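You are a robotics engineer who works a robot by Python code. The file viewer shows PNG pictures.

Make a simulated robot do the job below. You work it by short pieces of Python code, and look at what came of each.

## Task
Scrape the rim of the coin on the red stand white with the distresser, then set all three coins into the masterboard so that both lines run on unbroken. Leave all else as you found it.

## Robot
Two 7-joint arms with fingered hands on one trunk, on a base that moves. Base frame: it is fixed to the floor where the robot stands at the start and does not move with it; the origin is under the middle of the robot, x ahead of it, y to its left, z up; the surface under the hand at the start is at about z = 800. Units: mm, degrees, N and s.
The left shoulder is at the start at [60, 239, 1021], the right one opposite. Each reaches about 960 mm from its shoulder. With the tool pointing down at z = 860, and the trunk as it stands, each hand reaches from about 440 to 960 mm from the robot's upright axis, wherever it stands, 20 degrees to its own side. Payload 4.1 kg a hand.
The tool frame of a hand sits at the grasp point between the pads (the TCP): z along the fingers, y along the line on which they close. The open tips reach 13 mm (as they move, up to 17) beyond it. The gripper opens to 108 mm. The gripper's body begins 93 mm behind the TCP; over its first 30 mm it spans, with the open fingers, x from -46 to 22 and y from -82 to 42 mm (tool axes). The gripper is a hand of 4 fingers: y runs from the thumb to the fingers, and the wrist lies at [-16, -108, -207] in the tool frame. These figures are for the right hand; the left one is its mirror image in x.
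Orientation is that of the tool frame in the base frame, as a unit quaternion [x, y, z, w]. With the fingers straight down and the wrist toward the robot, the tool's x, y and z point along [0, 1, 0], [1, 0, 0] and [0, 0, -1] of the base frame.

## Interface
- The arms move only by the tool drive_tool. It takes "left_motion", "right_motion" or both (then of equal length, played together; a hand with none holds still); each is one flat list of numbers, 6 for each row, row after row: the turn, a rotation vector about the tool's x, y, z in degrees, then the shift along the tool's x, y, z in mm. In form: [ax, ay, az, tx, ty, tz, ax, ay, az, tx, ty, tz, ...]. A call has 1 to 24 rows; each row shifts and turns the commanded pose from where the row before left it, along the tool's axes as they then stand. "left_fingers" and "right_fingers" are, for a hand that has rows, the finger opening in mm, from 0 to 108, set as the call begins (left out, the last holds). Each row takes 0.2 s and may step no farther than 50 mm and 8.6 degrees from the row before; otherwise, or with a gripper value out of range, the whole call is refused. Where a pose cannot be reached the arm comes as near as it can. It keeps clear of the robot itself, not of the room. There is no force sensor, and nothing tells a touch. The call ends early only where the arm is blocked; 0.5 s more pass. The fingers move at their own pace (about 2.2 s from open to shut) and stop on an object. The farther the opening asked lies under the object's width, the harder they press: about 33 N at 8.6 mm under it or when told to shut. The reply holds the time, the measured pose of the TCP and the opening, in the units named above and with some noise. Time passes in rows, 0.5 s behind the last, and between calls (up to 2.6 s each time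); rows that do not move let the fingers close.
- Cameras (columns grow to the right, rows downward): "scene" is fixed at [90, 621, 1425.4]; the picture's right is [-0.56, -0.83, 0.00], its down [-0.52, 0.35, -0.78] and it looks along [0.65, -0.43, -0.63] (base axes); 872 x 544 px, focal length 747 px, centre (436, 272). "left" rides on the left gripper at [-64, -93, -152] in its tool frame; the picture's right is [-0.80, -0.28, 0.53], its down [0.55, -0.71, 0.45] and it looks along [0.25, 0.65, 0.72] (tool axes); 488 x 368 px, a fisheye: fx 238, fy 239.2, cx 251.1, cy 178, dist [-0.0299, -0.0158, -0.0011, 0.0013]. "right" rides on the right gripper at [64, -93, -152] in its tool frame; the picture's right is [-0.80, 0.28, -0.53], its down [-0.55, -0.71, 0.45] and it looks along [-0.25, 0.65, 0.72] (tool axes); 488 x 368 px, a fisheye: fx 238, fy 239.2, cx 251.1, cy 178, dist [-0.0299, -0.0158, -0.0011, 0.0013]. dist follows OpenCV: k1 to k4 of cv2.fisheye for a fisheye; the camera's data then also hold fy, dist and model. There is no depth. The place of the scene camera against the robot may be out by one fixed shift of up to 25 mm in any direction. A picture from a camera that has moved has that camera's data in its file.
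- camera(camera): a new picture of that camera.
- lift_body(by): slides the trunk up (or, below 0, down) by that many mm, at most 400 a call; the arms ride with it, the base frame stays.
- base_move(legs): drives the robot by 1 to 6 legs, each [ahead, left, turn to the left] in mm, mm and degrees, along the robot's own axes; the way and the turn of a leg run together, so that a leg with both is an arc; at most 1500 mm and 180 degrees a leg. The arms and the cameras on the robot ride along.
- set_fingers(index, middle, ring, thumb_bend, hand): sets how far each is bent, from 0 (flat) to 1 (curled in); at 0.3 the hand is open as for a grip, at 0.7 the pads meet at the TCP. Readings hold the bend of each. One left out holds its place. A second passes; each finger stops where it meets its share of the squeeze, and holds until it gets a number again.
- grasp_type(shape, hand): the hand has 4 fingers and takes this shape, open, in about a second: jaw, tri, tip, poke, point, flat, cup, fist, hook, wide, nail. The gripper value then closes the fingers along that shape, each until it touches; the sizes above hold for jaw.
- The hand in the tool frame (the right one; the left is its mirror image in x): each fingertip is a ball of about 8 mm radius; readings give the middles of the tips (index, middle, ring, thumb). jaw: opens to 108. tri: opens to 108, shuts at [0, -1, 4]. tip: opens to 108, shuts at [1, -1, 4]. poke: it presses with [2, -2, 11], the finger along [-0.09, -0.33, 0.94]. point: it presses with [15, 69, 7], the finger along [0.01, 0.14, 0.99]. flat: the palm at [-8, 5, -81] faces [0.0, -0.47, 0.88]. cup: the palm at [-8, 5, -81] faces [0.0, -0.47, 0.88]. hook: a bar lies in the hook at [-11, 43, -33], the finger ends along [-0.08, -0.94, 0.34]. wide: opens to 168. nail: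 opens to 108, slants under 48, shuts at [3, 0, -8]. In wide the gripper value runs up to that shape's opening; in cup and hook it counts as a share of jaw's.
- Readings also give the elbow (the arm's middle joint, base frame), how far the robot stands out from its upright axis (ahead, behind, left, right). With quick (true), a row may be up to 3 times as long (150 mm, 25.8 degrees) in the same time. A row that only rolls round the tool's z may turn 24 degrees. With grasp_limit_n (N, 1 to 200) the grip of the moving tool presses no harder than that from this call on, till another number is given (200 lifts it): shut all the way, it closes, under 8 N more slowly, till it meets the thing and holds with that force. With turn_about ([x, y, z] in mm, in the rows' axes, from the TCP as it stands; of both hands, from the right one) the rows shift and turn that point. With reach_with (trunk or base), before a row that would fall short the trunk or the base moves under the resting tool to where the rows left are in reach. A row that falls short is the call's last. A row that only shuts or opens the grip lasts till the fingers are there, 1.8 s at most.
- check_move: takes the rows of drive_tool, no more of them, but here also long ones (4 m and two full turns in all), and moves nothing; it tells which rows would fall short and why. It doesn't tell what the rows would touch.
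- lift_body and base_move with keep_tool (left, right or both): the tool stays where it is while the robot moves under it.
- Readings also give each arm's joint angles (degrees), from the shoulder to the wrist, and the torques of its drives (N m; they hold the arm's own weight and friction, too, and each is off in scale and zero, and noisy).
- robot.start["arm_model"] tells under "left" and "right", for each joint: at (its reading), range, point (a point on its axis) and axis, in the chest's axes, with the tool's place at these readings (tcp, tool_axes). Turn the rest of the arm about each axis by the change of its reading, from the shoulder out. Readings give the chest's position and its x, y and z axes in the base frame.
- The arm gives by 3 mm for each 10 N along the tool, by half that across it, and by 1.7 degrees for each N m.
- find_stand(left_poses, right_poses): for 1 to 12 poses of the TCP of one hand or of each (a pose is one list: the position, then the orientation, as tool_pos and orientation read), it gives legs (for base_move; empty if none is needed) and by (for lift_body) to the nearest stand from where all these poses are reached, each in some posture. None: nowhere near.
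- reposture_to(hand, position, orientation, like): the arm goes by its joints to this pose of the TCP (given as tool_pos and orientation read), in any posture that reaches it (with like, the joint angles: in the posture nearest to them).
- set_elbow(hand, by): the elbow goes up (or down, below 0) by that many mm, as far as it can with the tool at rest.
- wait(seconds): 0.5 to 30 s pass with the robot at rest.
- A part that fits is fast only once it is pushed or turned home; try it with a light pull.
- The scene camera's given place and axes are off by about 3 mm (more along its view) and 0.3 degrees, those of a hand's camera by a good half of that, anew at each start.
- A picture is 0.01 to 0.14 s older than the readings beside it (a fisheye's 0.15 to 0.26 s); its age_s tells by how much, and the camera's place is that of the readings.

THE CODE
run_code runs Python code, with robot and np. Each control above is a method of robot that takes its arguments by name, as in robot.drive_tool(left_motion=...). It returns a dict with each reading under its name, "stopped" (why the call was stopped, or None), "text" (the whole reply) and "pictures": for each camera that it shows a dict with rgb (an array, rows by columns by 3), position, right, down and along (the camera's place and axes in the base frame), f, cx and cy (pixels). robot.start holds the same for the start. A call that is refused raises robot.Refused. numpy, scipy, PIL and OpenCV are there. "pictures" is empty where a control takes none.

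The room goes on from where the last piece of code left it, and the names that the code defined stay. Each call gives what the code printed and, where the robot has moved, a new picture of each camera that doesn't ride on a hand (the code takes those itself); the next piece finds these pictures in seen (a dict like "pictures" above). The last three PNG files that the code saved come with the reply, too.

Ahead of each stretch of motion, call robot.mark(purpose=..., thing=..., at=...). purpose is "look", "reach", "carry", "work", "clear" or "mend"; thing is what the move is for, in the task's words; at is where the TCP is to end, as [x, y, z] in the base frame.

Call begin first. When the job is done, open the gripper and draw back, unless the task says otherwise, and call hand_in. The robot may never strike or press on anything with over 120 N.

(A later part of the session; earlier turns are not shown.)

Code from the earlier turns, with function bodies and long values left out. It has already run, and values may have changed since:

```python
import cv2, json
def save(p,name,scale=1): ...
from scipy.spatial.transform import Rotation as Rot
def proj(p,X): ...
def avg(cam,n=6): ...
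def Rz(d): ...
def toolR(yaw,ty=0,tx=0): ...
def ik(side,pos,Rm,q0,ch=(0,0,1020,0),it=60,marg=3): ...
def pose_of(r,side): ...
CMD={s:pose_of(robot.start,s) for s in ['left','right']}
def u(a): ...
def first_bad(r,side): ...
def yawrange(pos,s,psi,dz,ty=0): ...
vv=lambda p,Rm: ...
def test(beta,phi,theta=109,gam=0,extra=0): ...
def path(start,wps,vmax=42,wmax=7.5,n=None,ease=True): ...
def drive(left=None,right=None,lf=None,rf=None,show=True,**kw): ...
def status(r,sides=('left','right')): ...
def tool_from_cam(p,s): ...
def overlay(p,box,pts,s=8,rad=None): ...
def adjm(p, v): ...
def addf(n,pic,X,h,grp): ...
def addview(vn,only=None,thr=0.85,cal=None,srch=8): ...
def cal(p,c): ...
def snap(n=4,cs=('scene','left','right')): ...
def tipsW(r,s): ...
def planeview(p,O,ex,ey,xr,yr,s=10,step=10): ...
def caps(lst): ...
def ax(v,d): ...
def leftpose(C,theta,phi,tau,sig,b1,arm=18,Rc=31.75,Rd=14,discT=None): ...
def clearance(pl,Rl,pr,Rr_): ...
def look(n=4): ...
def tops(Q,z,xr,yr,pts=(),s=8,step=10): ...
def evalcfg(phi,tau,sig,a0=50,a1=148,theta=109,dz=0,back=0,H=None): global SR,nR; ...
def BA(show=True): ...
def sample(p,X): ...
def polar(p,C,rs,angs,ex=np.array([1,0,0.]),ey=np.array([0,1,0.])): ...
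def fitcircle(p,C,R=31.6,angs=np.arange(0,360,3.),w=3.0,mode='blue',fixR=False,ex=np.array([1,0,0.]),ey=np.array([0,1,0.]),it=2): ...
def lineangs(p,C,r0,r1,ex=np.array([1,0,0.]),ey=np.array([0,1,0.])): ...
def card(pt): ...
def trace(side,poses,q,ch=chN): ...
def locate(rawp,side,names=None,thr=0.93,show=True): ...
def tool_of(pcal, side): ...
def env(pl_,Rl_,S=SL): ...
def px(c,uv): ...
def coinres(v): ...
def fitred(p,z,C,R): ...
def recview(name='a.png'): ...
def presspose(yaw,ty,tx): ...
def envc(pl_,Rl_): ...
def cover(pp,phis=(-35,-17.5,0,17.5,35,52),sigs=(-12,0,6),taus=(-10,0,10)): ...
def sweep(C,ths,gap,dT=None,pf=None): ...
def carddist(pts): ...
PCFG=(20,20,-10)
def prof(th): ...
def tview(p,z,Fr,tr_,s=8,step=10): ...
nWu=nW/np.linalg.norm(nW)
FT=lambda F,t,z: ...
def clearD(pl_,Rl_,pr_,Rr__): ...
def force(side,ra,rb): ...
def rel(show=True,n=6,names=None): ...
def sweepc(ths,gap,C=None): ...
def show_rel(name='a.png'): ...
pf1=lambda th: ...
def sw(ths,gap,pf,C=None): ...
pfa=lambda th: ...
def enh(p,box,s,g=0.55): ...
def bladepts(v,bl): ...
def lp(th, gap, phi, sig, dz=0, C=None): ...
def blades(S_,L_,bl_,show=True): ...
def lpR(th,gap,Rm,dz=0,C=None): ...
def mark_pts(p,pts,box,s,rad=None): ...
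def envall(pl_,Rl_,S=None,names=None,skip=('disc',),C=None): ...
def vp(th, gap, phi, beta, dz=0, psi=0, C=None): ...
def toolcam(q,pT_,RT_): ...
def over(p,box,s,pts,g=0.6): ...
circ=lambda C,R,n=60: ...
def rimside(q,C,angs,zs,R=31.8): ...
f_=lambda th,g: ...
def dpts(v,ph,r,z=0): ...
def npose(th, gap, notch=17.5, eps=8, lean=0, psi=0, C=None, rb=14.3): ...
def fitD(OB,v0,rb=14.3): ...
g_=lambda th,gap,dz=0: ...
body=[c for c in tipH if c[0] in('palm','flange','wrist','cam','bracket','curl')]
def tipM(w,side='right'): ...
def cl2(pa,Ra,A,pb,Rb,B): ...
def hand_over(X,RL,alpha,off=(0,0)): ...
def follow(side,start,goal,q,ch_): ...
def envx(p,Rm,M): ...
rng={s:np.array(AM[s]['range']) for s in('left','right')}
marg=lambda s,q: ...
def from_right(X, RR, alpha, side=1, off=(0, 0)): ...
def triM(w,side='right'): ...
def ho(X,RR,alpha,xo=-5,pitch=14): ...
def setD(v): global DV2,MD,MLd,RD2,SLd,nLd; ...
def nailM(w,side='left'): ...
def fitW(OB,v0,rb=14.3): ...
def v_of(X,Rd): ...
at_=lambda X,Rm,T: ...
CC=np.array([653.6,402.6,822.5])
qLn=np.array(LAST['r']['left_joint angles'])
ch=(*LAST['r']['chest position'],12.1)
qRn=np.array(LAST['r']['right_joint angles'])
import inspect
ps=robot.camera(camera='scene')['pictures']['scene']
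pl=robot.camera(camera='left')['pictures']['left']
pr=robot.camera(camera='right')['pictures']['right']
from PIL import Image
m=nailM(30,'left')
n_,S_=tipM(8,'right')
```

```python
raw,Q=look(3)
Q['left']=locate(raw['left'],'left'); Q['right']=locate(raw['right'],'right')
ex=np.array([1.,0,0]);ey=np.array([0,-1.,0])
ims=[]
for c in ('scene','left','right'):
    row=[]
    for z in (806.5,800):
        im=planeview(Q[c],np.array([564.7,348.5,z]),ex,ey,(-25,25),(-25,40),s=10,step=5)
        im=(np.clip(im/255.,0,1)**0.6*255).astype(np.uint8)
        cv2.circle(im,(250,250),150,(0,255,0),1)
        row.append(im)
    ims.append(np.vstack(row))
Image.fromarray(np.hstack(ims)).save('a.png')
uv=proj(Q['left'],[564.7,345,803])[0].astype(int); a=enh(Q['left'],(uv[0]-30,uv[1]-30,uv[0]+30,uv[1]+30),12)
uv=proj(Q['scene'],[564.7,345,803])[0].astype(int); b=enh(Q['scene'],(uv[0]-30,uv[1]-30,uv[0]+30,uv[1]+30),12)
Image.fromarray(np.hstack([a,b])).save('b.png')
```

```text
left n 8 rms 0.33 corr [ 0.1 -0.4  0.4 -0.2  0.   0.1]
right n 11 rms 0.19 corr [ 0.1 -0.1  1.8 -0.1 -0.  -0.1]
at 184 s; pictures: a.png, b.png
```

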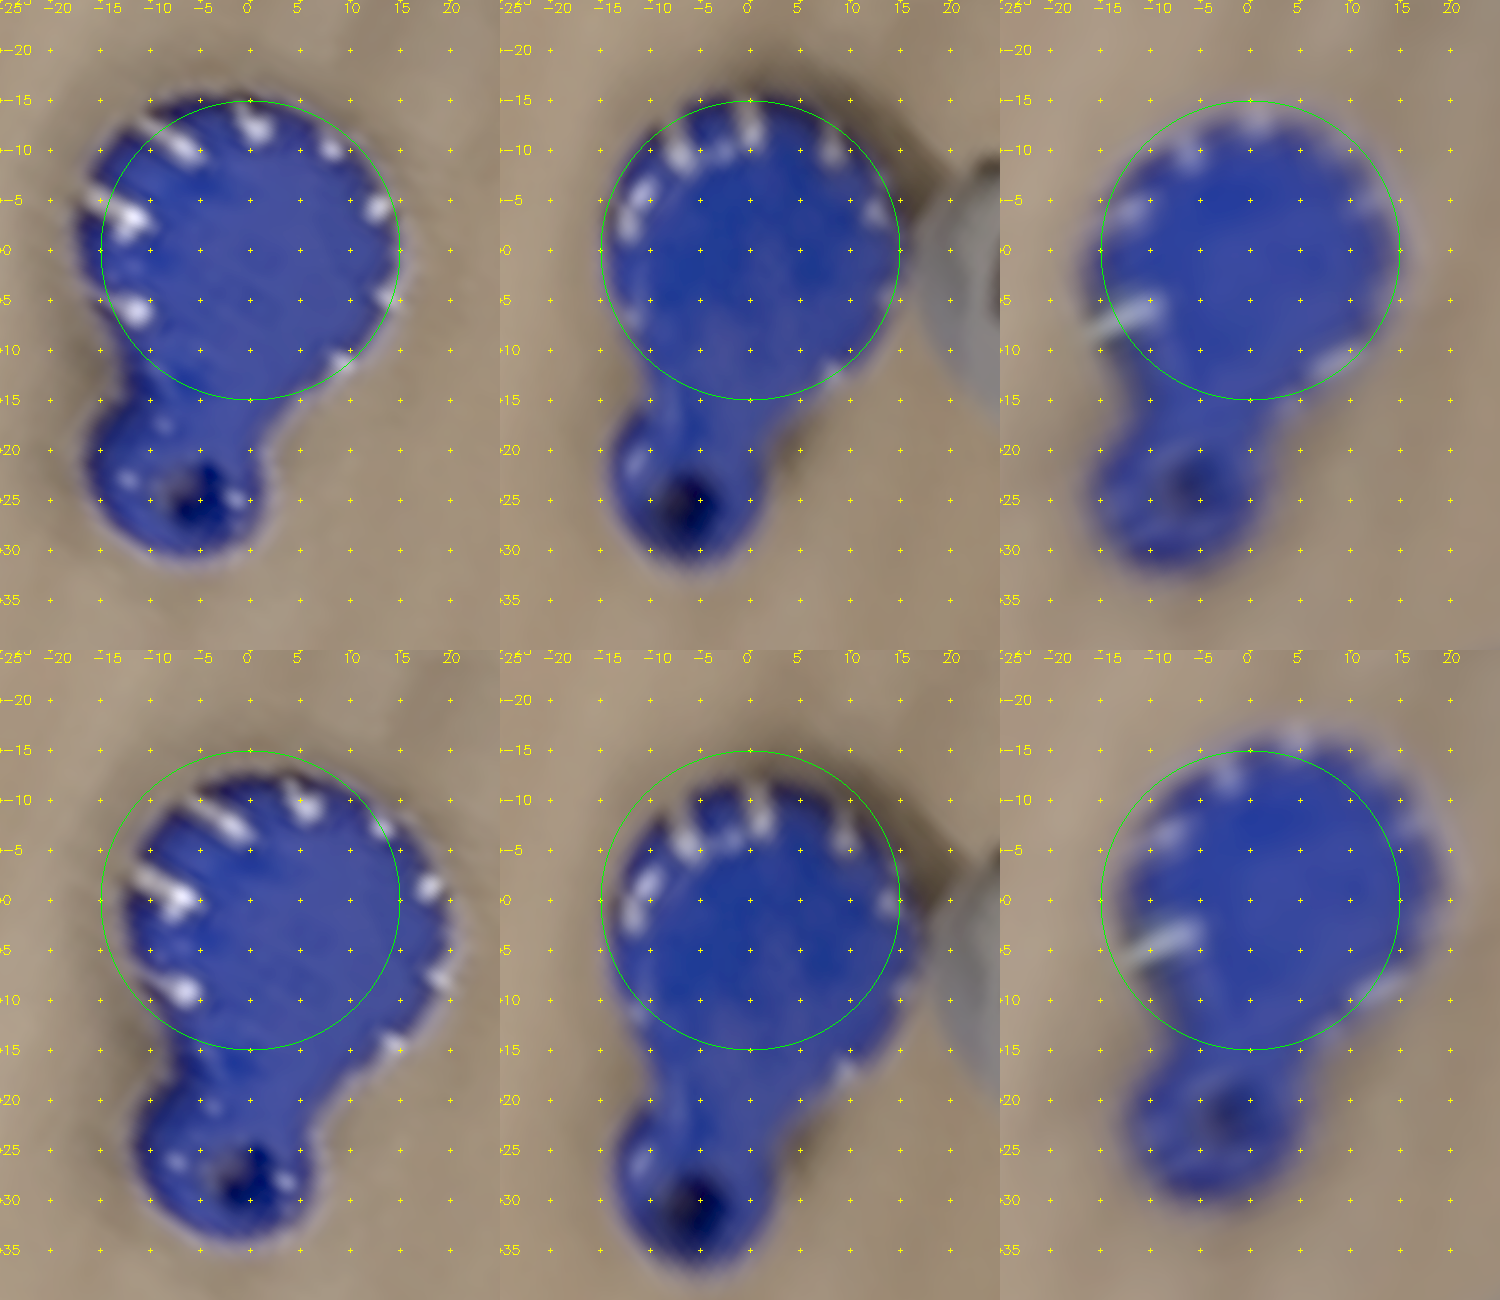

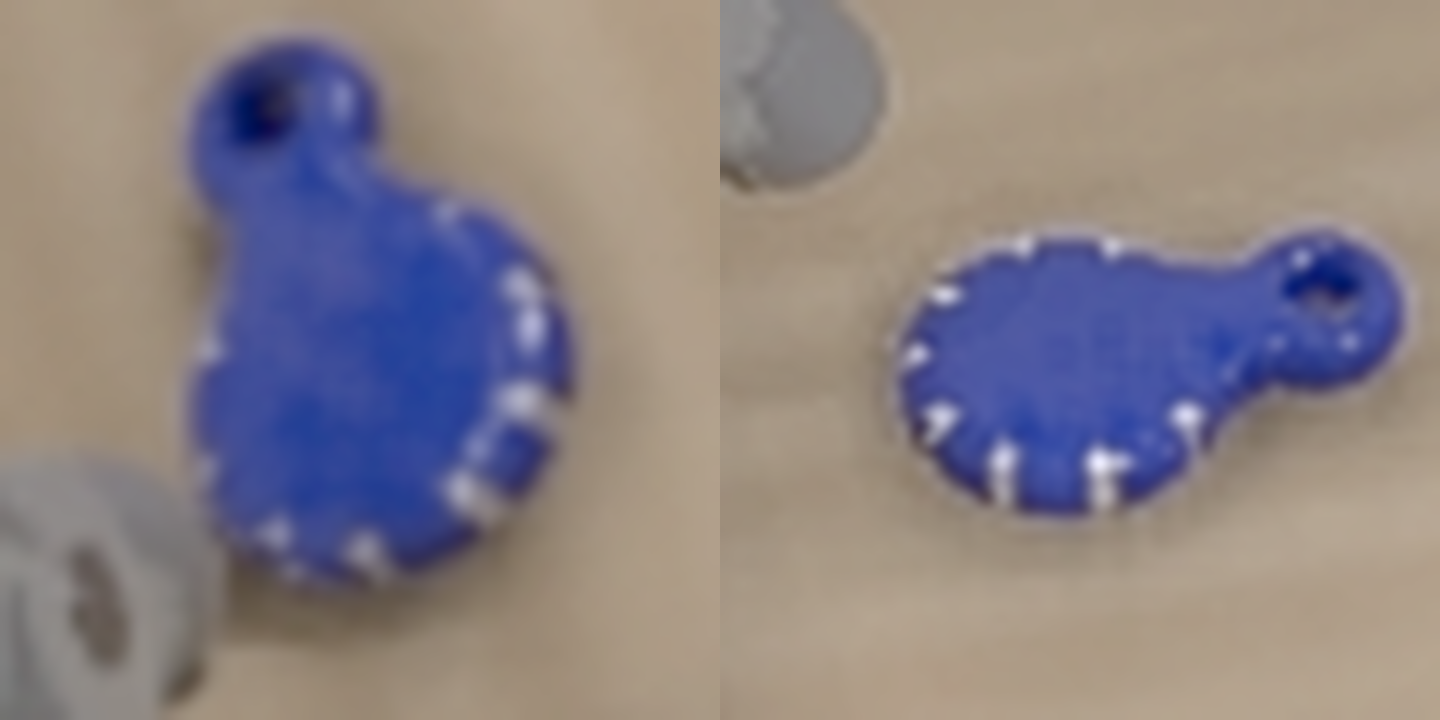

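```python
rows=[]
def scan(name,v,d=0):
    if isinstance(v,dict) and 'left_fingertips' in v:
        rows.append((v['time'],name,v['left_gripper_width'],v['left_fingertips'][0],v['left_fingertips'][3],v['left_bend'],pose_of(v,'left')[0].round(1).tolist()))
    elif isinstance(v,(list,tuple)) and d<2 and len(v)<60:
        for i,x in enumerate(v): scan(f'{name}[{i}]',x,d+1)
    elif isinstance(v,dict) and d<2 and len(v)<60:
        for k,x in v.items(): scan(f'{name}.{k}',x,d+1)
for k,v in list(globals().items()):
    if not k.startswith('__') and k!='rows': scan(k,v)
seen_t=set()
for r_ in sorted(rows,key=lambda x:x[0]):
    if r_[0] in seen_t: continue
    seen_t.add(r_[0]); print(r_)
```

```text
(24.2, 'rb', 7.0, [-2.1, 11.3, -8.4], [-2.0, -10.4, -8.7], [0.73, 1.0, 1.0, 0.29], [553.9, 569.5, 890.2])
(67.8, 'r0', 8.0, [-3.0, 11.2, -8.2], [-2.5, -10.6, -10.0], [0.73, 1.0, 1.0, 0.3], [705.8, 353.6, 822.5])
(69.8, 'rL0', 8.0, [-3.0, 11.2, -8.2], [-2.5, -10.6, -10.0], [0.73, 1.0, 1.0, 0.29], [705.3, 353.2, 823.0])
(105.3, 'rf_', 0.1, [-2.9, 9.6, -7.3], [-1.8, -9.2, -8.7], [0.73, 1.0, 1.0, 0.27], [693.6, 457.0, 830.1])
(173.0, 'r', 70.3, [0.7, 42.4, 3.9], [4.8, -42.9, 1.9], [0.44, 0.93, 0.95, 0.45], [564.6, 325.3, 845.7])
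at 184 s; pictures: none, as the robot has not moved
```

```python
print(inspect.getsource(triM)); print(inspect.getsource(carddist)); print(CC)
DR=np.array([0,-0.5,3.5])
def rpose(th,lam,rad=46.1,z=824.0,C=None):
    C=CC if C is None else C
    Rm=toolR(th+90,lam); D=np.array([C[0],C[1],0])+rad*u(th)+[0,0,z]
    return D-Rm@DR,Rm
print(u(30))
TR=triM(6.5) if 'side' not in inspect.signature(triM).parameters else triM(6.5,'right')
for lam in (5,20,35,45,55):
    out=[]
    q0,e,_=follow('right',CMD['right'],rpose(-100,lam),qRn,ch)
    for rg_ in (range(-100,-200,-15),range(-100,0,15)):
        q=q0.copy()
        for th in rg_:
            p=rpose(th,lam); q,e,pts=ik('right',p[0],p[1],q,ch)
            out.append((th,round(e),marg('right',q),round(carddist(pts[3])) if np.ndim(carddist(pts[3]))==0 else carddist(pts[3]),envx(p[0],p[1],TR)))
    print('lam',lam)
    for o in sorted(set(out)): print('   ',o)
```

```text
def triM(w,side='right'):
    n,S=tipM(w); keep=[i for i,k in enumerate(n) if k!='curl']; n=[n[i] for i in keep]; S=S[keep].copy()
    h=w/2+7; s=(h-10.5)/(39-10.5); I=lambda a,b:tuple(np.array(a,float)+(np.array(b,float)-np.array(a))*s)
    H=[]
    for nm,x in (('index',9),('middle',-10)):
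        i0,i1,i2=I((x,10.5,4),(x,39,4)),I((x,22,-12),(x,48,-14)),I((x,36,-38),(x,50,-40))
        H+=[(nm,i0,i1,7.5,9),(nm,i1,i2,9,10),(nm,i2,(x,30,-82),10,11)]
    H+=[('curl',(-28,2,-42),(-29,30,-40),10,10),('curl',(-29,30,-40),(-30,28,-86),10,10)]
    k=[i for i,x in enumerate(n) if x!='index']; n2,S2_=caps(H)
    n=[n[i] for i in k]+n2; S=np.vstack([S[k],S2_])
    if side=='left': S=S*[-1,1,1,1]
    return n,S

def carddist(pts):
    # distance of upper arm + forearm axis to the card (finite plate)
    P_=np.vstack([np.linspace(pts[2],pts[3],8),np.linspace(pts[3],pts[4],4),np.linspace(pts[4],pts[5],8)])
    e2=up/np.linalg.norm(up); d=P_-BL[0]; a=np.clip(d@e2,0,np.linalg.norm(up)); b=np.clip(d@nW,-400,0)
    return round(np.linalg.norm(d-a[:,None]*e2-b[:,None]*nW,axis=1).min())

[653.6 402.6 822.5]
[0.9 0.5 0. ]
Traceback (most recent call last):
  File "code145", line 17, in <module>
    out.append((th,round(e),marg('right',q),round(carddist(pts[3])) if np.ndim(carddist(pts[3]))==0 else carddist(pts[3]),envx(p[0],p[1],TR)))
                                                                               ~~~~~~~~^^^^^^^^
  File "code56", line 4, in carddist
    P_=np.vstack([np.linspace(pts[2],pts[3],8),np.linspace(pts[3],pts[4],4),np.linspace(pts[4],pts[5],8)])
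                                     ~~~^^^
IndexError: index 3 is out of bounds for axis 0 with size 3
at 184 s; pictures: none, as the robot has not moved
```

```python
for lam in (5,20,35,45,55):
    out=[]
    q0,e,_=follow('right',CMD['right'],rpose(-100,lam),qRn,ch)
    for rg_ in (range(-100,-200,-15),range(-100,0,15)):
        q=q0.copy()
        for th in rg_:
            p=rpose(th,lam); q,e,pts=ik('right',p[0],p[1],q,ch)
            out.append((th,round(e),marg('right',q),carddist(pts),str(envx(p[0],p[1],TR)),str(q.round(0))))
    print('lam',lam)
    for o in sorted(set(out)): print('   ',*o)
```

```text
lam 5
    -190 10 3 293 (np.float64(-0.8), 'coinR', 'index') [ 110.  -15. -144.   13.  -33.  112.  -31.]
    -175 0 3 270 (np.float64(-0.8), 'coinR', 'index') [ 107.   -7. -100.   27.  -80.  112.  -33.]
    -160 0 3 227 (np.float64(-0.8), 'coinR', 'index') [ 103.    1.  -85.   45. -100.  112.  -37.]
    -145 0 3 189 (np.float64(-0.8), 'coinR', 'index') [  98.    6.  -77.   58. -113.  112.  -46.]
    -130 0 9 170 (np.float64(-0.8), 'coinR', 'index') [  97.   12.  -77.   68. -116.  106.  -55.]
    -115 0 17 155 (np.float64(-0.8), 'coinR', 'index') [  97.   18.  -78.   76. -118.   98.  -66.]
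    -100 0 26 140 (np.float64(-0.8), 'coinR', 'index') [  96.   23.  -78.   81. -120.   89.  -78.]
    -85 0 36 121 (np.float64(-0.8), 'coinR', 'index') [  94.   27.  -77.   83. -120.   79.  -92.]
    -70 0 46 101 (np.float64(-0.8), 'coinR', 'index') [  92.   30.  -76.   82. -117.   69. -110.]
    -55 0 41 80 (np.float64(-0.8), 'coinR', 'index') [  89.   31.  -75.   77. -110.   59. -131.]
    -40 0 16 59 (np.float64(-0.8), 'coinR', 'index') [  86.   30.  -72.   71.  -99.   54. -156.]
    -25 23 3 63 (np.float64(-0.8), 'coinR', 'index') [  89.   30.  -78.   69.  -90.   48. -169.]
    -10 80 3 96 (np.float64(-0.8), 'coinR', 'index') [ 100.   33.  -99.   72.  -79.   32. -169.]
lam 20
    -190 0 3 307 (np.float64(0.1), 'coinR', 'index') [ 110.  -16. -117.   17.  -68.  112.  -17.]
    -175 0 3 253 (np.float64(0.1), 'coinR', 'index') [105.  -3. -89.  43. -99. 112. -15.]
    -160 0 3 206 (np.float64(0.1), 'coinR', 'index') [ 100.    4.  -81.   60. -112.  112.  -21.]
    -145 0 3 161 (np.float64(0.1), 'coinR', 'index') [  94.   10.  -73.   74. -124.  112.  -32.]
    -130 0 11 141 (np.float64(0.1), 'coinR', 'index') [  93.   17.  -74.   83. -126.  104.  -42.]
    -115 0 22 123 (np.float64(0.1), 'coinR', 'index') [  92.   23.  -75.   89. -127.   93.  -53.]
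    -100 0 34 108 (np.float64(0.1), 'coinR', 'index') [  90.   29.  -74.   92. -127.   81.  -67.]
    -85 0 40 91 (np.float64(0.1), 'coinR', 'index') [  88.   33.  -74.   91. -124.   68.  -84.]
    -70 0 49 68 (np.float64(0.1), 'coinR', 'index') [  86.   36.  -73.   85. -115.   56. -106.]
    -55 0 37 44 (np.float64(0.1), 'coinR', 'index') [  83.   35.  -72.   77. -100.   49. -135.]
    -40 0 7 23 (np.float64(0.1), 'coinR', 'index') [  80.   31.  -68.   66.  -85.   50. -165.]
    -25 50 3 11 (np.float64(0.1), 'coinR', 'index') [  73.   27.  -51.   65. -100.   61. -169.]
    -10 99 3 19 (np.float64(-3.2), 'back', 'wrist') [  74.   26.  -51.   68. -104.   61. -169.]
lam 35
    -190 0 3 310 (np.float64(2.0), 'coinR', 'index') [ 109.  -15. -105.   27.  -88.  112.   -2.]
    -175 0 3 252 (np.float64(2.0), 'coinR', 'index') [ 105.   -3.  -90.   53. -107.  112.   -1.]
    -160 0 4 202 (np.float64(2.0), 'coinR', 'index') [ 100.    5.  -83.   71. -119.  111.   -6.]
    -145 0 3 144 (np.float64(2.0), 'coinR', 'index') [  91.   12.  -74.   85. -135.  112.  -19.]
    -130 0 11 109 (np.float64(2.0), 'coinR', 'index') [  87.   20.  -71.   96. -140.  104.  -31.]
    -115 0 24 91 (np.float64(2.0), 'coinR', 'index') [  86.   27.  -72.  101. -140.   90.  -42.]
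    -100 0 27 79 (np.float64(2.0), 'coinR', 'index') [  84.   34.  -72.  101. -137.   74.  -56.]
    -85 0 35 66 (np.float64(2.0), 'coinR', 'index') [  83.   39.  -73.   97. -129.   56.  -74.]
    -70 0 53 44 (np.float64(2.0), 'coinR', 'index') [  83.   41.  -76.   87. -111.   40. -102.]
    -55 0 28 14 (np.float64(2.0), 'coinR', 'index') [  79.   38.  -75.   75.  -83.   36. -144.]
    -40 7 3 4 (np.float64(2.0), 'coinR', 'index') [  67.   25.  -46.   62.  -90.   60. -169.]
    -25 66 3 7 (np.float64(-21.4), 'back', 'wrist') [  72.   29.  -58.   60.  -80.   56. -169.]
    -10 122 3 6 (np.float64(-49.7), 'back', 'wrist') [  73.   28.  -58.   58.  -81.   59. -169.]
lam 45
    -190 0 3 318 (np.float64(3.5), 'coinR', 'index') [ 110.  -17. -107.   30.  -92.  112.    6.]
    -175 0 3 259 (np.float64(2.7), 'plank', 'middle') [ 106.   -5.  -93.   57. -111.  112.    8.]
    -160 0 3 205 (np.float64(2.6), 'plank', 'middle') [ 101.    4.  -86.   76. -124.  112.    4.]
    -145 0 3 141 (np.float64(2.6), 'plank', 'middle') [  91.   13.  -77.   91. -140.  112.   -9.]
    -130 0 9 86 (np.float64(3.5), 'coinR', 'index') [  81.   20.  -69.  103. -152.  106.  -26.]
    -115 0 14 69 (np.float64(3.5), 'coinR', 'index') [  80.   29.  -69.  107. -150.   89.  -36.]
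    -100 0 18 61 (np.float64(2.9), 'plank', 'middle') [  79.   37.  -70.  106. -146.   69.  -48.]
    -85 0 29 53 (np.float64(2.6), 'plank', 'middle') [  80.   42.  -73.  100. -135.   47.  -65.]
    -70 0 57 40 (np.float64(2.6), 'plank', 'middle') [  85.   43.  -85.   87. -105.   23.  -98.]
    -55 0 17 1 (np.float64(3.5), 'coinR', 'index') [  75.   39.  -77.   75.  -66.   29. -155.]
    -40 15 3 6 (np.float64(-6.3), 'back', 'wrist') [  62.   22.  -37.   61.  -90.   62. -169.]
    -25 72 3 4 (np.float64(-47.5), 'back', 'wrist') [  62.   19.  -31.   56.  -96.   71. -169.]
    -10 121 3 1 (np.float64(-75.8), 'back', 'wrist') [  63.   18.  -31.   53.  -96.   75. -169.]
lam 55
    -190 0 3 329 (np.float64(2.4), 'frame', 'curl') [ 110.  -20. -112.   31.  -94.  112.   12.]
    -175 0 3 272 (np.float64(1.5), 'plank', 'middle') [ 107.   -7.  -98.   59. -113.  112.   17.]
    -160 0 4 217 (np.float64(1.5), 'plank', 'middle') [ 102.    3.  -92.   79. -127.  111.   14.]
    -145 0 3 143 (np.float64(1.5), 'plank', 'middle') [  92.   12.  -82.   95. -146.  112.    1.]
    -130 0 5 81 (np.float64(2.0), 'plank', 'middle') [  81.   21.  -73.  107. -159.  104.  -17.]
    -115 0 3 53 (np.float64(2.3), 'plank', 'middle') [  75.   30.  -69.  112. -161.   87.  -29.]
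    -100 0 8 45 (np.float64(1.6), 'plank', 'middle') [  73.   38.  -68.  110. -156.   65.  -40.]
    -85 0 19 42 (np.float64(1.5), 'plank', 'middle') [  76.   44.  -73.  102. -145.   39.  -54.]
    -70 0 46 39 (np.float64(1.5), 'plank', 'middle') [  94.   43. -101.   88. -118.    5.  -70.]
    -55 0 16 42 (np.float64(2.3), 'plank', 'middle') [ 109.   29. -131.   73. -121.  -29.  -52.]
    -40 0 12 53 (np.float64(-26.1), 'back', 'wrist') [ 107.   21. -135.   54. -133.  -50.  -41.]
    -25 0 14 76 (np.float64(-68.7), 'back', 'wrist') [  97.   10. -133.   23. -145.  -75.  -32.]
    -10 33 3 91 (np.float64(-97.0), 'back', 'wrist') [  94.    5. -120.   11. -161.  -85.  -32.]
at 184 s; pictures: none, as the robot has not moved
```

```python
DR=np.array([0,-0.5,6.5])
def lpose(yaw,ty=0,dz=0,C=None,tipx=0.5):
    C=CC if C is None else C
    Rm=toolR(yaw,ty); return np.array([C[0],C[1],823.5+8+dz])-Rm@np.array([tipx,0,3.5]),Rm
def armcl(ptsA,ptsB):
    A=np.vstack([np.linspace(ptsA[3],ptsA[5],12)]);B=np.vstack([np.linspace(ptsB[3],ptsB[5],12)])
    return np.linalg.norm(A[:,None]-B[None],axis=2).min()
for th,lam in ((-110,35),(-125,35),(-140,35),(-125,45)):
    pr_=rpose(th,lam); qr,e,ptr=follow('right',CMD['right'],pr_,qRn,ch)
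    print('th',th,'lam',lam,'card',carddist(ptr),envx(*pr_,TR))
    for w in (14,28):
        ML_=tipM(w,'left'); line=[]
        for yaw in range(40,-250,-15):
            best=None
            for ty in (0,):
                pl_=lpose(yaw,ty); c=cl2(*pl_,ML_,*pr_,TR)
                if best is None or c[0]>best[0]: best=(c[0],ty,c[1],c[2])
            line.append(f'{yaw}:{best[0]:.0f}({best[2][:2]}/{best[3][:2]})')
        print('  w',w,' '.join(line))
q0,e,_=follow('left',CMD['left'],lpose(-100),qLn,ch)
for rg_ in (range(-100,-260,-15),range(-85,100,15)):
    q=q0.copy()
    for yaw in rg_:
        p=lpose(yaw); q,e,pts=ik('left',*p,q,ch); print(yaw,round(e),marg('left',q),q.round(0),'elbow',pts[3].round(0),'t',round(pts[3]@nWu))
```

```text
th -110 lam 35 card 92 (np.float64(4.8), 'coinR', 'index')
  w 14 40:-33(wr/ca) 25:-39(wr/ca) 10:-25(wr/ca) -5:-23(ca/ca) -20:-17(ca/ca) -35:13(ca/ca) -50:14(in/in) -65:10(in/in) -80:7(in/in) -95:7(in/in) -110:9(in/in) -125:11(cu/in) -140:13(cu/in) -155:19(cu/in) -170:19(cu/th) -185:19(cu/th) -200:23(cu/th) -215:21(th/in) -230:14(th/in) -245:7(th/in)
  w 28 40:-33(wr/ca) 25:-39(wr/ca) 10:-25(wr/ca) -5:-23(ca/ca) -20:-17(ca/ca) -35:13(ca/ca) -50:13(in/in) -65:6(in/in) -80:2(in/in) -95:2(in/in) -110:5(in/in) -125:9(in/th) -140:11(in/th) -155:17(in/th) -170:19(cu/th) -185:19(cu/th) -200:23(cu/th) -215:20(th/in) -230:12(th/in) -245:4(th/in)
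th -125 lam 35 card 117 (np.float64(4.8), 'coinR', 'index')
  w 14 40:-20(wr/wr) 25:-33(wr/ca) 10:-39(wr/ca) -5:-25(wr/ca) -20:-23(ca/ca) -35:-17(ca/ca) -50:13(ca/ca) -65:14(in/in) -80:10(in/in) -95:7(in/in) -110:7(in/in) -125:9(in/in) -140:11(cu/in) -155:13(cu/in) -170:19(cu/in) -185:19(cu/th) -200:19(cu/th) -215:23(cu/th) -230:21(th/in) -245:14(th/in)
  w 28 40:-20(wr/wr) 25:-33(wr/ca) 10:-39(wr/ca) -5:-25(wr/ca) -20:-23(ca/ca) -35:-17(ca/ca) -50:13(ca/ca) -65:13(in/in) -80:6(in/in) -95:2(in/in) -110:2(in/in) -125:5(in/in) -140:9(in/th) -155:11(in/th) -170:17(in/th) -185:19(cu/th) -200:19(cu/th) -215:23(cu/th) -230:20(th/in) -245:12(th/in)
th -140 lam 35 card 145 (np.float64(4.8), 'coinR', 'index')
  w 14 40:-7(wr/wr) 25:-20(wr/wr) 10:-33(wr/ca) -5:-39(wr/ca) -20:-25(wr/ca) -35:-23(ca/ca) -50:-17(ca/ca) -65:13(ca/ca) -80:14(in/in) -95:10(in/in) -110:7(in/in) -125:7(in/in) -140:9(in/in) -155:11(cu/in) -170:13(cu/in) -185:19(cu/in) -200:19(cu/th) -215:19(cu/th) -230:23(cu/th) -245:21(th/in)
  w 28 40:-7(wr/wr) 25:-20(wr/wr) 10:-33(wr/ca) -5:-39(wr/ca) -20:-25(wr/ca) -35:-23(ca/ca) -50:-17(ca/ca) -65:13(ca/ca) -80:13(in/in) -95:6(in/in) -110:2(in/in) -125:2(in/in) -140:5(in/in) -155:9(in/th) -170:11(in/th) -185:17(in/th) -200:19(cu/th) -215:19(cu/th) -230:23(cu/th) -245:20(th/in)
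th -125 lam 45 card 100 (np.float64(6.4), 'coinR', 'index')
  w 14 40:-7(wr/ca) 25:-17(wr/ca) 10:-12(wr/ca) -5:5(ca/ca) -20:-8(ca/ca) -35:13(ca/ca) -50:20(in/in) -65:16(in/in) -80:11(in/in) -95:7(in/in) -110:7(in/in) -125:9(in/in) -140:14(in/in) -155:17(cu/in) -170:22(in/th) -185:23(cu/th) -200:24(cu/th) -215:27(th/in) -230:22(th/in) -245:16(th/in)
  w 28 40:-7(wr/ca) 25:-17(wr/ca) 10:-12(wr/ca) -5:5(ca/ca) -20:-8(ca/ca) -35:13(ca/ca) -50:21(in/in) -65:14(in/in) -80:8(in/in) -95:3(in/in) -110:2(in/in) -125:5(in/in) -140:10(in/th) -155:13(in/th) -170:18(in/th) -185:23(cu/th) -200:24(cu/th) -215:27(th/in) -230:22(th/in) -245:14(th/in)
-100 0 21 [ 67.  41. -40.  83. 107. -94. -58.] elbow [372. 617. 962.] t 700
-115 0 12 [  70.   38.  -41.   75.  110. -103.  -72.] elbow [392. 593. 972.] t 683
-130 0 3 [  73.   34.  -43.   69.  110. -112.  -86.] elbow [410. 568. 982.] t 664
-145 0 3 [  82.   34.  -59.   63.  119. -112. -104.] elbow [ 423.  551. 1029.] t 652
-160 0 3 [  90.   33.  -76.   59.  126. -112. -122.] elbow [ 434.  524. 1071.] t 629
-175 0 3 [  96.   30.  -89.   58.  130. -112. -139.] elbow [ 440.  497. 1099.] t 605
-190 0 3 [ 100.   28.  -97.   60.  129. -112. -153.] elbow [ 442.  480. 1116.] t 590
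-205 0 3 [ 101.   28.  -97.   66.  122. -112. -164.] elbow [ 441.  480. 1122.] t 589
-220 8 3 [  99.   31.  -93.   77.  112. -112. -169.] elbow [ 436.  501. 1117.] t 608
-235 31 3 [  96.   35.  -89.   90.  102. -112. -169.] elbow [ 428.  526. 1109.] t 629
-250 58 3 [  95.   37.  -89.  101.   93. -112. -169.] elbow [ 423.  538. 1107.] t 640
-85 0 30 [ 64.  45. -40.  90. 102. -85. -43.] elbow [352. 639. 955.] t 715
-70 0 38 [ 62.  48. -41.  98.  95. -77. -26.] elbow [334. 656. 951.] t 726
-55 0 39 [ 60.  51. -43. 105.  85. -71.  -8.] elbow [319. 669. 950.] t 734
-40 0 33 [ 59.  52. -45. 111.  74. -70.  12.] elbow [311. 675. 948.] t 737
-25 0 29 [ 59.  52. -47. 115.  62. -73.  32.] elbow [310. 674. 944.] t 736
-10 0 27 [ 59.  50. -49. 117.  53. -80.  50.] elbow [318. 667. 938.] t 731
5 0 26 [ 60.  48. -51. 118.  46. -89.  65.] elbow [331. 653. 933.] t 722
20 0 16 [ 61.  44. -53. 117.  42. -99.  79.] elbow [348. 635. 929.] t 709
35 0 5 [  63.   40.  -54.  114.   40. -110.   92.] elbow [366. 612. 925.] t 693
50 0 3 [  72.   42.  -65.  112.   49. -112.  112.] elbow [383. 609. 981.] t 695
65 0 3 [  82.   42.  -75.  109.   62. -112.  131.] elbow [ 399.  594. 1036.] t 685
80 0 3 [  89.   40.  -82.  103.   74. -112.  146.] elbow [ 411.  570. 1072.] t 667
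95 0 3 [  94.   37.  -87.   97.   85. -112.  158.] elbow [ 421.  546. 1097.] t 646
at 184 s; pictures: none, as the robot has not moved
```

```python
def nailW(w,side='left'):
    h=w/2+7.5
    H=body+[('index',(2,h,-8.5),(2,h+17,-19),7.8,9),('index',(2,h+17,-19),(4,h+23,-45),9,10),('index',(4,h+23,-45),(9,30,-82),10,11),
       ('thumb',(2,-h,-9),(0,-h-19,-21),8,11),('thumb',(0,-h-19,-21),(-3,-h-22,-52),11,13),('thumb',(-3,-h-22,-52),(0,-28,-100),15,21)]
    n,S=caps(H)
    if side=='left': S=S*[-1,1,1,1]
    return n,S
NL=nailW(28)
DL=np.array([-2.3,0.3,-2.3])
def Mrel(beta):
    z=np.array([np.cos(np.radians(beta)),np.sin(np.radians(beta)),0]); y=np.array([0,0,1.]); return np.stack([np.cross(y,z),y,z],1)
def hopose(pl,Rl,beta=0,back=0,DL_=None):
    DL_=DL if DL_ is None else DL_
    Rr=Rl@Mrel(beta); return pl+Rl@DL_-Rr@(DR+[0,0,back]),Rr
for beta in (-20,-10,0,10,20):
    pr_=hopose(np.zeros(3),np.eye(3),beta)
    print(beta,[cl2(np.zeros(3),np.eye(3),NL,*pr_,triM(w)) for w in (6.5,16,30)])
ang=lambda A,B:np.degrees(Rot.from_matrix(A@B.T).magnitude())
PICK=(np.array([565.45,347.5,801]),toolR(-15.3))
qLp,e,_=follow('left',CMD['left'],PICK,qLn,ch); print(qLp,e)
FIN=rpose(-110,35); qRf,e,_=follow('right',CMD['right'],FIN,qRn,ch); print(qRf,e)
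res=[]
TRo=triM(30)
for yaw in range(-75,60,15):
  for ty in range(-60,61,15):
    for tx in range(-75,46,15):
        Rl=toolR(yaw,ty,tx); Rr=Rl@Mrel(0)
        c=ang(Rl,PICK[1])+ang(Rr,FIN[1])*0.5+ang(Rr,CMD['right'][1])*0.5
        if c>175: continue
        for z in (850,870,900,930):
            D=np.array([540,330,z]); pl=D-Rl@DL; pr_=hopose(pl,Rl)
            if envx(pl,Rl,NL)[0]>12 and envx(*pr_,TRo)[0]>12: break
        else: continue
        res.append((round(c),yaw,ty,tx,z))
res.sort(); print(len(res))
out=[]
for c,yaw,ty,tx,z in res[:260]:
    Rl=toolR(yaw,ty,tx); D=np.array([540,330,z]); pl=D-Rl@DL; pr_=hopose(pl,Rl)
    ql,el,ptl=follow('left',PICK,(pl,Rl),qLp,ch); qr,er,ptr=follow('right',CMD['right'],pr_,qRn,ch)
    if el<1 and er<1: out.append((c,yaw,ty,tx,z,marg('left',ql),marg('right',qr),carddist(ptr),round(armcl(ptl,ptr)),round(ptl[3]@nWu),round(ptl[5][2]),round(ptr[5][2]),str(ql.round(0)),str(qr.round(0))))
for o in out[:45]: print(*o)
```

```text
-20 [(np.float64(3.8), 'index', 'thumb'), (np.float64(5.8), 'index', 'thumb'), (np.float64(2.2), 'curl', 'thumb')]
-10 [(np.float64(4.4), 'index', 'thumb'), (np.float64(6.4), 'index', 'thumb'), (np.float64(2.3), 'curl', 'thumb')]
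0 [(np.float64(5.0), 'index', 'thumb'), (np.float64(6.9), 'index', 'thumb'), (np.float64(2.4), 'curl', 'thumb')]
10 [(np.float64(5.4), 'thumb', 'middle'), (np.float64(7.2), 'curl', 'thumb'), (np.float64(2.4), 'curl', 'thumb')]
20 [(np.float64(5.4), 'thumb', 'middle'), (np.float64(6.7), 'thumb', 'thumb'), (np.float64(2.4), 'curl', 'thumb')]
[ 51.9  49.3 -51.1 133.1  45.4 -84.4  56.2] 0.12225892085509472
[  86.8   30.4  -73.4  101.7 -138.2   84.1  -44.6] 0.03182368295416355
319
108 -15 0 0 900 5 24 20 268 732 1105 1008 [ 62.  50. -44. 139.  59. -94.  62.] [  59.   41.  -45.  120. -118.   62.   20.]
108 0 -45 -60 930 3 28 104 268 625 923 1109 [ 24.  33. -51. 141. -41. -75. 107.] [  90.   39.  -60.  114. -116.   87.  -32.]
109 0 -45 -45 870 3 26 84 268 645 905 1067 [ 19.  40. -48. 141. -25. -63. 106.] [  85.   35.  -63.  111. -115.   89.  -22.]
111 -15 -45 -60 900 7 17 109 268 703 893 1079 [ 25.  52. -55. 137. -41. -54. 129.] [  91.   33.  -64.  115. -121.   98.  -14.]
111 -15 -30 -45 870 4 24 66 268 725 920 1033 [ 28.  58. -54. 140. -19. -47. 105.] [  80.   34.  -61.  120. -128.   91.    2.]
111 15 -45 -45 900 3 33 85 267 354 935 1097 [  7.  -8. -32. 141. -35. -69.  59.] [  85.   39.  -60.  108. -108.   82.  -42.]
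112 -15 -30 -60 900 7 20 78 268 740 898 1041 [ 37.  60. -68. 137. -45. -59. 128.] [  83.   36.  -62.  124. -133.   93.   -6.]
112 -15 -30 -30 870 3 25 63 268 761 967 1051 [ 42.  68. -60. 141.   5. -43. 103.] [  79.   34.  -58.  115. -119.   90.    8.]
112 0 -60 -60 930 4 19 139 268 613 918 1135 [ 22.  32. -50. 140. -41. -75. 120.] [  97.   34.  -65.  105. -109.   96.  -40.]
112 15 -30 -45 870 5 31 47 268 314 920 1033 [  2. -13. -32. 139. -37. -65.  41.] [  73.   43.  -58.  113. -114.   67.  -40.]
113 0 -45 -30 850 3 24 78 268 741 924 1061 [ 35.  62. -61. 141. -12. -54. 124.] [  83.   33.  -63.  106. -109.   91.  -14.]
113 15 -30 -15 870 3 38 52 268 344 1008 1063 [  27.  -19.   -8.  141.  -11. -110.   25.] [ 75.  39. -57. 102. -96.  77. -27.]
113 15 -15 -30 900 3 34 35 267 404 1014 1038 [  26.   -8.  -28.  141.  -28. -104.   30.] [  67.   45.  -52.  110. -102.   61.  -36.]
114 -15 -45 -45 870 4 17 96 268 653 905 1067 [ 15.  43. -37. 140.  -4. -44.  92.] [  87.   31.  -64.  110. -116.   98.   -5.]
115 0 -15 0 900 4 36 37 268 733 1093 1059 [ 55.  50. -38. 140.  57. -93.  78.] [ 68.  42. -51. 108. -95.  69.  -3.]
115 15 -60 -45 900 4 22 120 268 476 918 1117 [ 11.  11. -39. 140. -36. -72.  95.] [  93.   34.  -65.  102. -105.   93.  -45.]
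115 15 -45 -60 930 3 32 89 268 264 923 1109 [ -1. -20. -33. 135. -54. -49.  61.] [  86.   43.  -59.  112. -111.   77.  -52.]
116 -15 -60 -60 900 6 12 141 268 643 888 1105 [ 15.  41. -44. 138. -34. -50. 126.] [  97.   28.  -67.  104. -111.  103.  -23.]
116 -15 -15 0 900 8 29 39 268 742 1093 1059 [ 55.  54. -36. 136.  67. -82.  62.] [  70.   39.  -50.  115. -108.   74.   21.]
116 0 -60 -45 870 5 16 119 268 676 888 1087 [ 21.  47. -53. 139. -31. -59. 132.] [  92.   29.  -67.  102. -108.   99.  -28.]
116 0 0 0 900 5 33 21 268 718 1105 1008 [  64.   46.  -46.  139.   54. -105.   77.] [ 58.  43. -47. 111. -97.  55.  -8.]
116 15 -60 -60 930 5 27 124 268 278 918 1135 [ -1. -18. -34. 134. -56. -52.  80.] [  94.   37.  -63.  106. -108.   88.  -56.]
117 -30 -45 -75 930 10 8 144 268 581 880 1090 [  9.  31. -33. 134. -33. -30. 105.] [  97.   28.  -67.  115. -123.  107.  -10.]
117 -15 -30 -15 870 4 28 59 268 728 1008 1063 [ 35.  53. -32. 140.  49. -63.  66.] [  77.   34.  -56.  111. -110.   87.   14.]
117 15 -15 -45 900 4 29 34 268 383 961 1018 [ 14.  -6. -36. 140. -41. -80.  35.] [  65.   46.  -52.  115. -113.   55.  -40.]
117 30 -45 -30 850 6 35 68 268 409 924 1061 [ 10.   0. -37. 138. -37. -82.  74.] [  81.   37.  -63.  100. -100.   80.  -53.]
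118 15 -60 -30 850 3 19 107 268 583 895 1077 [ 12.  30. -41. 141. -18. -65. 107.] [  90.   30.  -67.   97. -104.   96.  -34.]
118 15 -30 -60 930 3 28 60 268 267 928 1071 [ -0. -20. -34. 135. -52. -49.  45.] [  76.   47.  -55.  116. -115.   64.  -48.]
118 30 -30 -30 870 5 43 46 268 496 967 1051 [  25.    9.  -44.  139.  -34. -104.   71.] [ 73.  41. -57. 101. -95.  70. -57.]
119 -30 -45 -60 900 5 7 128 268 594 893 1079 [  9.  33. -27. 139.   7. -33.  73.] [  93.   26.  -66.  111. -119.  108.    1.]
119 -30 -30 -60 900 6 8 101 268 633 898 1041 [ 12.  40. -31. 138.  -3. -29.  73.] [  88.   28.  -65.  121. -134.  107.    9.]
119 -30 -30 -45 870 5 11 82 268 673 920 1033 [ 16.  47. -30. 139.  24. -36.  59.] [  83.   28.  -63.  118. -129.  104.   18.]
119 -15 -45 -30 870 3 17 93 268 695 944 1081 [ 21.  50. -32. 141.  26. -46.  81.] [  86.   30.  -62.  105. -108.   98.    3.]
119 -15 -15 -60 900 7 13 47 268 761 903 994 [ 53.  66. -86. 137. -48. -66. 126.] [  74.   37.  -60.  131. -150.   88.    0.]
119 0 -45 -15 870 3 22 84 268 766 977 1092 [ 47.  71. -63. 141.  15. -42. 118.] [ 84.  32. -61. 100. -99.  93.  -7.]
119 30 -45 -45 900 10 40 76 268 370 935 1097 [ 10.  -6. -40. 134. -57. -77.  75.] [  83.   41.  -60.  104. -101.   75.  -63.]
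119 30 -30 -15 870 3 38 47 268 442 1007 1063 [  27.   -2.  -28.  140.  -20. -112.   56.] [ 75.  39. -58.  96. -88.  77. -49.]
120 -30 -60 -75 930 7 6 170 268 581 888 1121 [ 10.  30. -35. 137. -30. -39. 115.] [ 102.   26.  -68.  104. -112.  109.  -21.]
120 -30 -15 -30 900 3 18 59 268 769 1014 1038 [ 50.  72. -58. 141.  25. -35.  75.] [  77.   31.  -56.  124. -134.   97.   30.]
120 0 -30 0 870 5 34 52 268 731 1038 1070 [ 42.  52. -33. 139.  56. -77.  77.] [ 75.  37. -56. 102. -94.  81.  -0.]
120 30 -60 -30 870 4 23 109 268 279 916 1097 [ -0. -18. -28. 140. -32. -66.  64.] [  91.   32.  -66.   97. -101.   92.  -51.]
121 15 0 -30 900 3 33 17 268 470 1023 985 [  33.    2.  -37.  138.  -29. -112.   30.] [  56.   45.  -49.  111. -101.   46.  -41.]
121 30 -60 -45 900 3 29 111 268 261 918 1117 [ -2. -20. -35. 133. -57. -58.  79.] [  91.   36.  -64.  101. -104.   86.  -62.]
122 -30 -30 -30 870 5 15 75 268 720 967 1051 [ 27.  54. -30. 139.  48. -44.  53.] [  81.   28.  -59.  114. -122.  100.   26.]
122 -30 -15 -45 900 4 12 66 268 742 961 1018 [ 31.  63. -47. 140.   1. -33.  80.] [  79.   29.  -60.  127. -142.  103.   23.]
at 184 s; pictures: none, as the robot has not moved
```

```python
out=[]
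for yaw in (-25,-15,-5,5):
  for ty in (-60,-50,-40):
    for tx in (-45,-30,-15,0):
      Rl=toolR(yaw,ty,tx); Rr=Rl@Mrel(0)
      c=ang(Rl,PICK[1])+ang(Rr,FIN[1])*0.5+ang(Rr,CMD['right'][1])*0.5
      for xy in ((590,320),(610,310),(580,290)):
        for z in (850,865,880,900):
            D=np.array([*xy,z]); pl=D-Rl@DL; pr_=hopose(pl,Rl)
            if envx(pl,Rl,NL)[0]>15 and envx(*pr_,TRo)[0]>15: break
        else: continue
        ql,el,ptl=follow('left',PICK,(pl,Rl),qLp,ch); qr,er,ptr=follow('right',CMD['right'],pr_,qRn,ch)
        if el<1 and er<1 and min(marg('left',ql),marg('right',qr))>=10 and carddist(ptr)>=88:
            out.append((round(c),yaw,ty,tx,xy,z,marg('left',ql),marg('right',qr),carddist(ptr),round(ptl[3]@nWu),round(ptl[3][2]),round(ptl[5][2]),round(ptr[5][2]),str(ql.round(0)),str(qr.round(0))))
for o in sorted(out)[:40]: print(*o)
```

```text
110 5 -50 -45 (590, 320) 880 10 28 88 568 689 910 1085 [ 19.  24. -40. 134. -24. -65.  96.] [  86.   38.  -63.  102. -110.   87.  -38.]
112 -5 -50 -45 (590, 320) 865 11 24 89 571 686 895 1070 [ 15.  25. -34. 133. -11. -53.  88.] [  86.   35.  -65.  102. -113.   91.  -26.]
115 5 -60 -45 (610, 310) 900 13 21 114 544 682 918 1117 [ 20.  18. -37. 131. -22. -63. 101.] [  92.   36.  -66.   94. -107.   94.  -45.]
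116 -15 -50 -45 (580, 290) 865 10 18 89 579 691 895 1070 [ 16.  27. -34. 134.   1. -48.  81.] [  86.   36.  -65.  107. -113.   97.  -14.]
116 -15 -50 -45 (590, 320) 865 11 18 96 595 700 895 1070 [ 16.  30. -30. 133.   7. -45.  79.] [  87.   32.  -65.  102. -114.   97.  -15.]
116 -15 -50 -45 (610, 310) 865 14 20 92 592 700 895 1070 [ 18.  28. -31. 130.   6. -45.  79.] [  87.   34.  -65.  100. -114.   95.  -19.]
117 -5 -60 -45 (590, 320) 865 11 17 111 540 670 883 1082 [ 12.  21. -31. 133.  -8. -50.  90.] [  91.   31.  -68.   96. -110.   98.  -31.]
117 -5 -60 -45 (610, 310) 865 14 19 107 537 671 883 1082 [ 15.  19. -31. 130.  -8. -49.  91.] [  90.   33.  -68.   95. -110.   96.  -34.]
120 5 -60 -30 (590, 320) 850 10 18 104 575 688 896 1077 [ 15.  26. -32. 134.   1. -56.  92.] [  89.   30.  -67.   91. -105.   97.  -32.]
120 5 -60 -30 (610, 310) 850 13 19 100 572 689 896 1077 [ 18.  24. -32. 131.   1. -56.  92.] [  89.   32.  -67.   89. -105.   96.  -35.]
122 -25 -50 -45 (580, 290) 865 11 13 95 611 711 895 1070 [ 18.  32. -31. 133.  19. -41.  72.] [  87.   33.  -65.  106. -113.  102.   -3.]
122 -25 -50 -45 (590, 320) 865 13 13 103 629 724 895 1070 [ 18.  35. -28. 131.  26. -38.  69.] [  89.   29.  -65.  100. -114.  102.   -5.]
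122 -25 -50 -45 (610, 310) 865 16 15 98 625 723 895 1070 [ 20.  33. -29. 128.  25. -38.  69.] [  88.   31.  -65.   99. -114.  100.   -8.]
122 -15 -60 -45 (580, 290) 865 10 12 109 554 677 883 1082 [ 13.  23. -31. 134.   4. -46.  84.] [  91.   33.  -68.  100. -108.  103.  -19.]
122 -15 -60 -45 (590, 320) 865 11 13 117 573 686 883 1082 [ 13.  26. -27. 133.  10. -43.  82.] [  92.   29.  -68.   94. -109.  102.  -21.]
122 -15 -60 -45 (610, 310) 880 13 14 118 576 691 898 1097 [ 17.  25. -28. 131.  10. -46.  83.] [  92.   31.  -67.   92. -108.  101.  -24.]
122 -15 -50 -30 (590, 320) 850 12 18 89 656 750 915 1068 [ 22.  39. -29. 132.  32. -46.  72.] [  86.   31.  -64.   96. -108.   97.   -7.]
124 -5 -60 -30 (590, 320) 850 11 15 107 606 707 896 1077 [ 16.  31. -28. 133.  18. -49.  84.] [  90.   29.  -67.   90. -104.  100.  -21.]
124 -5 -60 -30 (610, 310) 850 14 15 104 603 707 896 1077 [ 19.  29. -29. 130.  18. -49.  84.] [  89.   30.  -67.   88. -105.  100.  -25.]
128 5 -60 -15 (590, 320) 850 11 14 106 638 733 919 1085 [ 21.  35. -28. 133.  28. -54.  86.] [ 89.  28. -67.  84. -98. 101. -23.]
128 5 -60 -15 (610, 310) 850 14 15 98 633 733 919 1085 [ 24.  33. -29. 130.  28. -55.  86.] [ 89.  30. -67.  83. -98. 100. -26.]
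129 -25 -50 -30 (580, 290) 865 12 13 91 674 772 930 1083 [ 27.  41. -30. 132.  46. -44.  64.] [  86.   33.  -63.  101. -106.  102.    5.]
129 -25 -50 -30 (590, 320) 850 16 14 94 686 783 915 1068 [ 26.  45. -29. 128.  52. -40.  59.] [  86.   28.  -64.   95. -108.  101.    3.]
129 -25 -50 -30 (610, 310) 865 18 14 95 684 786 930 1083 [ 29.  43. -29. 126.  52. -42.  60.] [  87.   30.  -63.   93. -107.  101.   -0.]
129 -15 -60 -30 (580, 290) 865 10 10 107 629 726 911 1092 [ 20.  34. -29. 134.  31. -47.  78.] [  90.   31.  -66.   94. -101.  105.  -10.]
129 -15 -60 -30 (590, 320) 850 14 11 111 641 735 896 1077 [ 19.  37. -26. 130.  37. -42.  74.] [  90.   27.  -67.   88. -104.  104.  -11.]
129 -15 -60 -30 (610, 310) 865 16 12 112 642 739 911 1092 [ 23.  35. -27. 128.  37. -44.  75.] [  91.   29.  -67.   87. -103.  103.  -15.]
131 -15 -50 -15 (610, 310) 865 19 17 89 699 813 960 1093 [ 35.  44. -29. 125.  60. -51.  62.] [  86.   32.  -62.   89. -100.   98.   -3.]
133 -5 -60 -15 (580, 290) 865 11 11 103 655 753 934 1100 [ 25.  37. -28. 133.  41. -53.  80.] [ 89.  31. -66.  90. -95. 104. -11.]
133 -5 -60 -15 (590, 320) 850 14 12 107 667 761 919 1085 [ 24.  41. -26. 130.  46. -48.  75.] [ 89.  27. -66.  84. -98. 103. -13.]
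133 -5 -60 -15 (610, 310) 850 17 13 100 662 760 919 1085 [ 26.  38. -28. 127.  46. -48.  75.] [ 89.  28. -67.  82. -98. 102. -16.]
139 -25 -50 -15 (590, 320) 850 22 15 89 716 835 945 1078 [ 35.  49. -29. 122.  79. -48.  46.] [  85.   28.  -62.   90. -102.  100.   12.]
139 -25 -50 -15 (610, 310) 865 25 15 91 712 838 960 1093 [ 39.  47. -29. 119.  79. -50.  46.] [  86.   30.  -62.   88. -100.  100.    8.]
139 5 -60 0 (580, 290) 865 12 11 99 675 777 951 1104 [ 29.  40. -28. 132.  51. -57.  81.] [ 89.  31. -66.  84. -89. 104. -12.]
139 5 -60 0 (590, 320) 850 16 11 99 685 785 936 1089 [ 28.  43. -26. 128.  56. -53.  76.] [ 89.  26. -66.  78. -92. 104. -14.]
139 5 -60 0 (610, 310) 865 18 11 97 683 790 951 1104 [ 32.  41. -27. 126.  56. -54.  77.] [ 90.  28. -66.  76. -91. 104. -18.]
140 -15 -60 -15 (590, 320) 850 19 10 108 692 793 919 1085 [ 28.  45. -27. 125.  67. -44.  61.] [ 89.  25. -66.  83. -97. 105.  -2.]
140 -15 -60 -15 (610, 310) 850 22 11 102 687 791 919 1085 [ 30.  43. -28. 122.  66. -45.  60.] [ 88.  27. -66.  81. -98. 104.  -6.]
145 -5 -60 0 (580, 290) 865 17 10 98 694 804 951 1104 [ 33.  43. -27. 127.  69. -53.  68.] [ 88.  30. -65.  84. -89. 105.  -2.]
145 -5 -60 0 (590, 320) 865 20 10 105 706 818 951 1104 [ 33.  47. -26. 124.  75. -52.  62.] [ 89.  26. -65.  77. -90. 105.  -4.]
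at 184 s; pictures: none, as the robot has not moved
```

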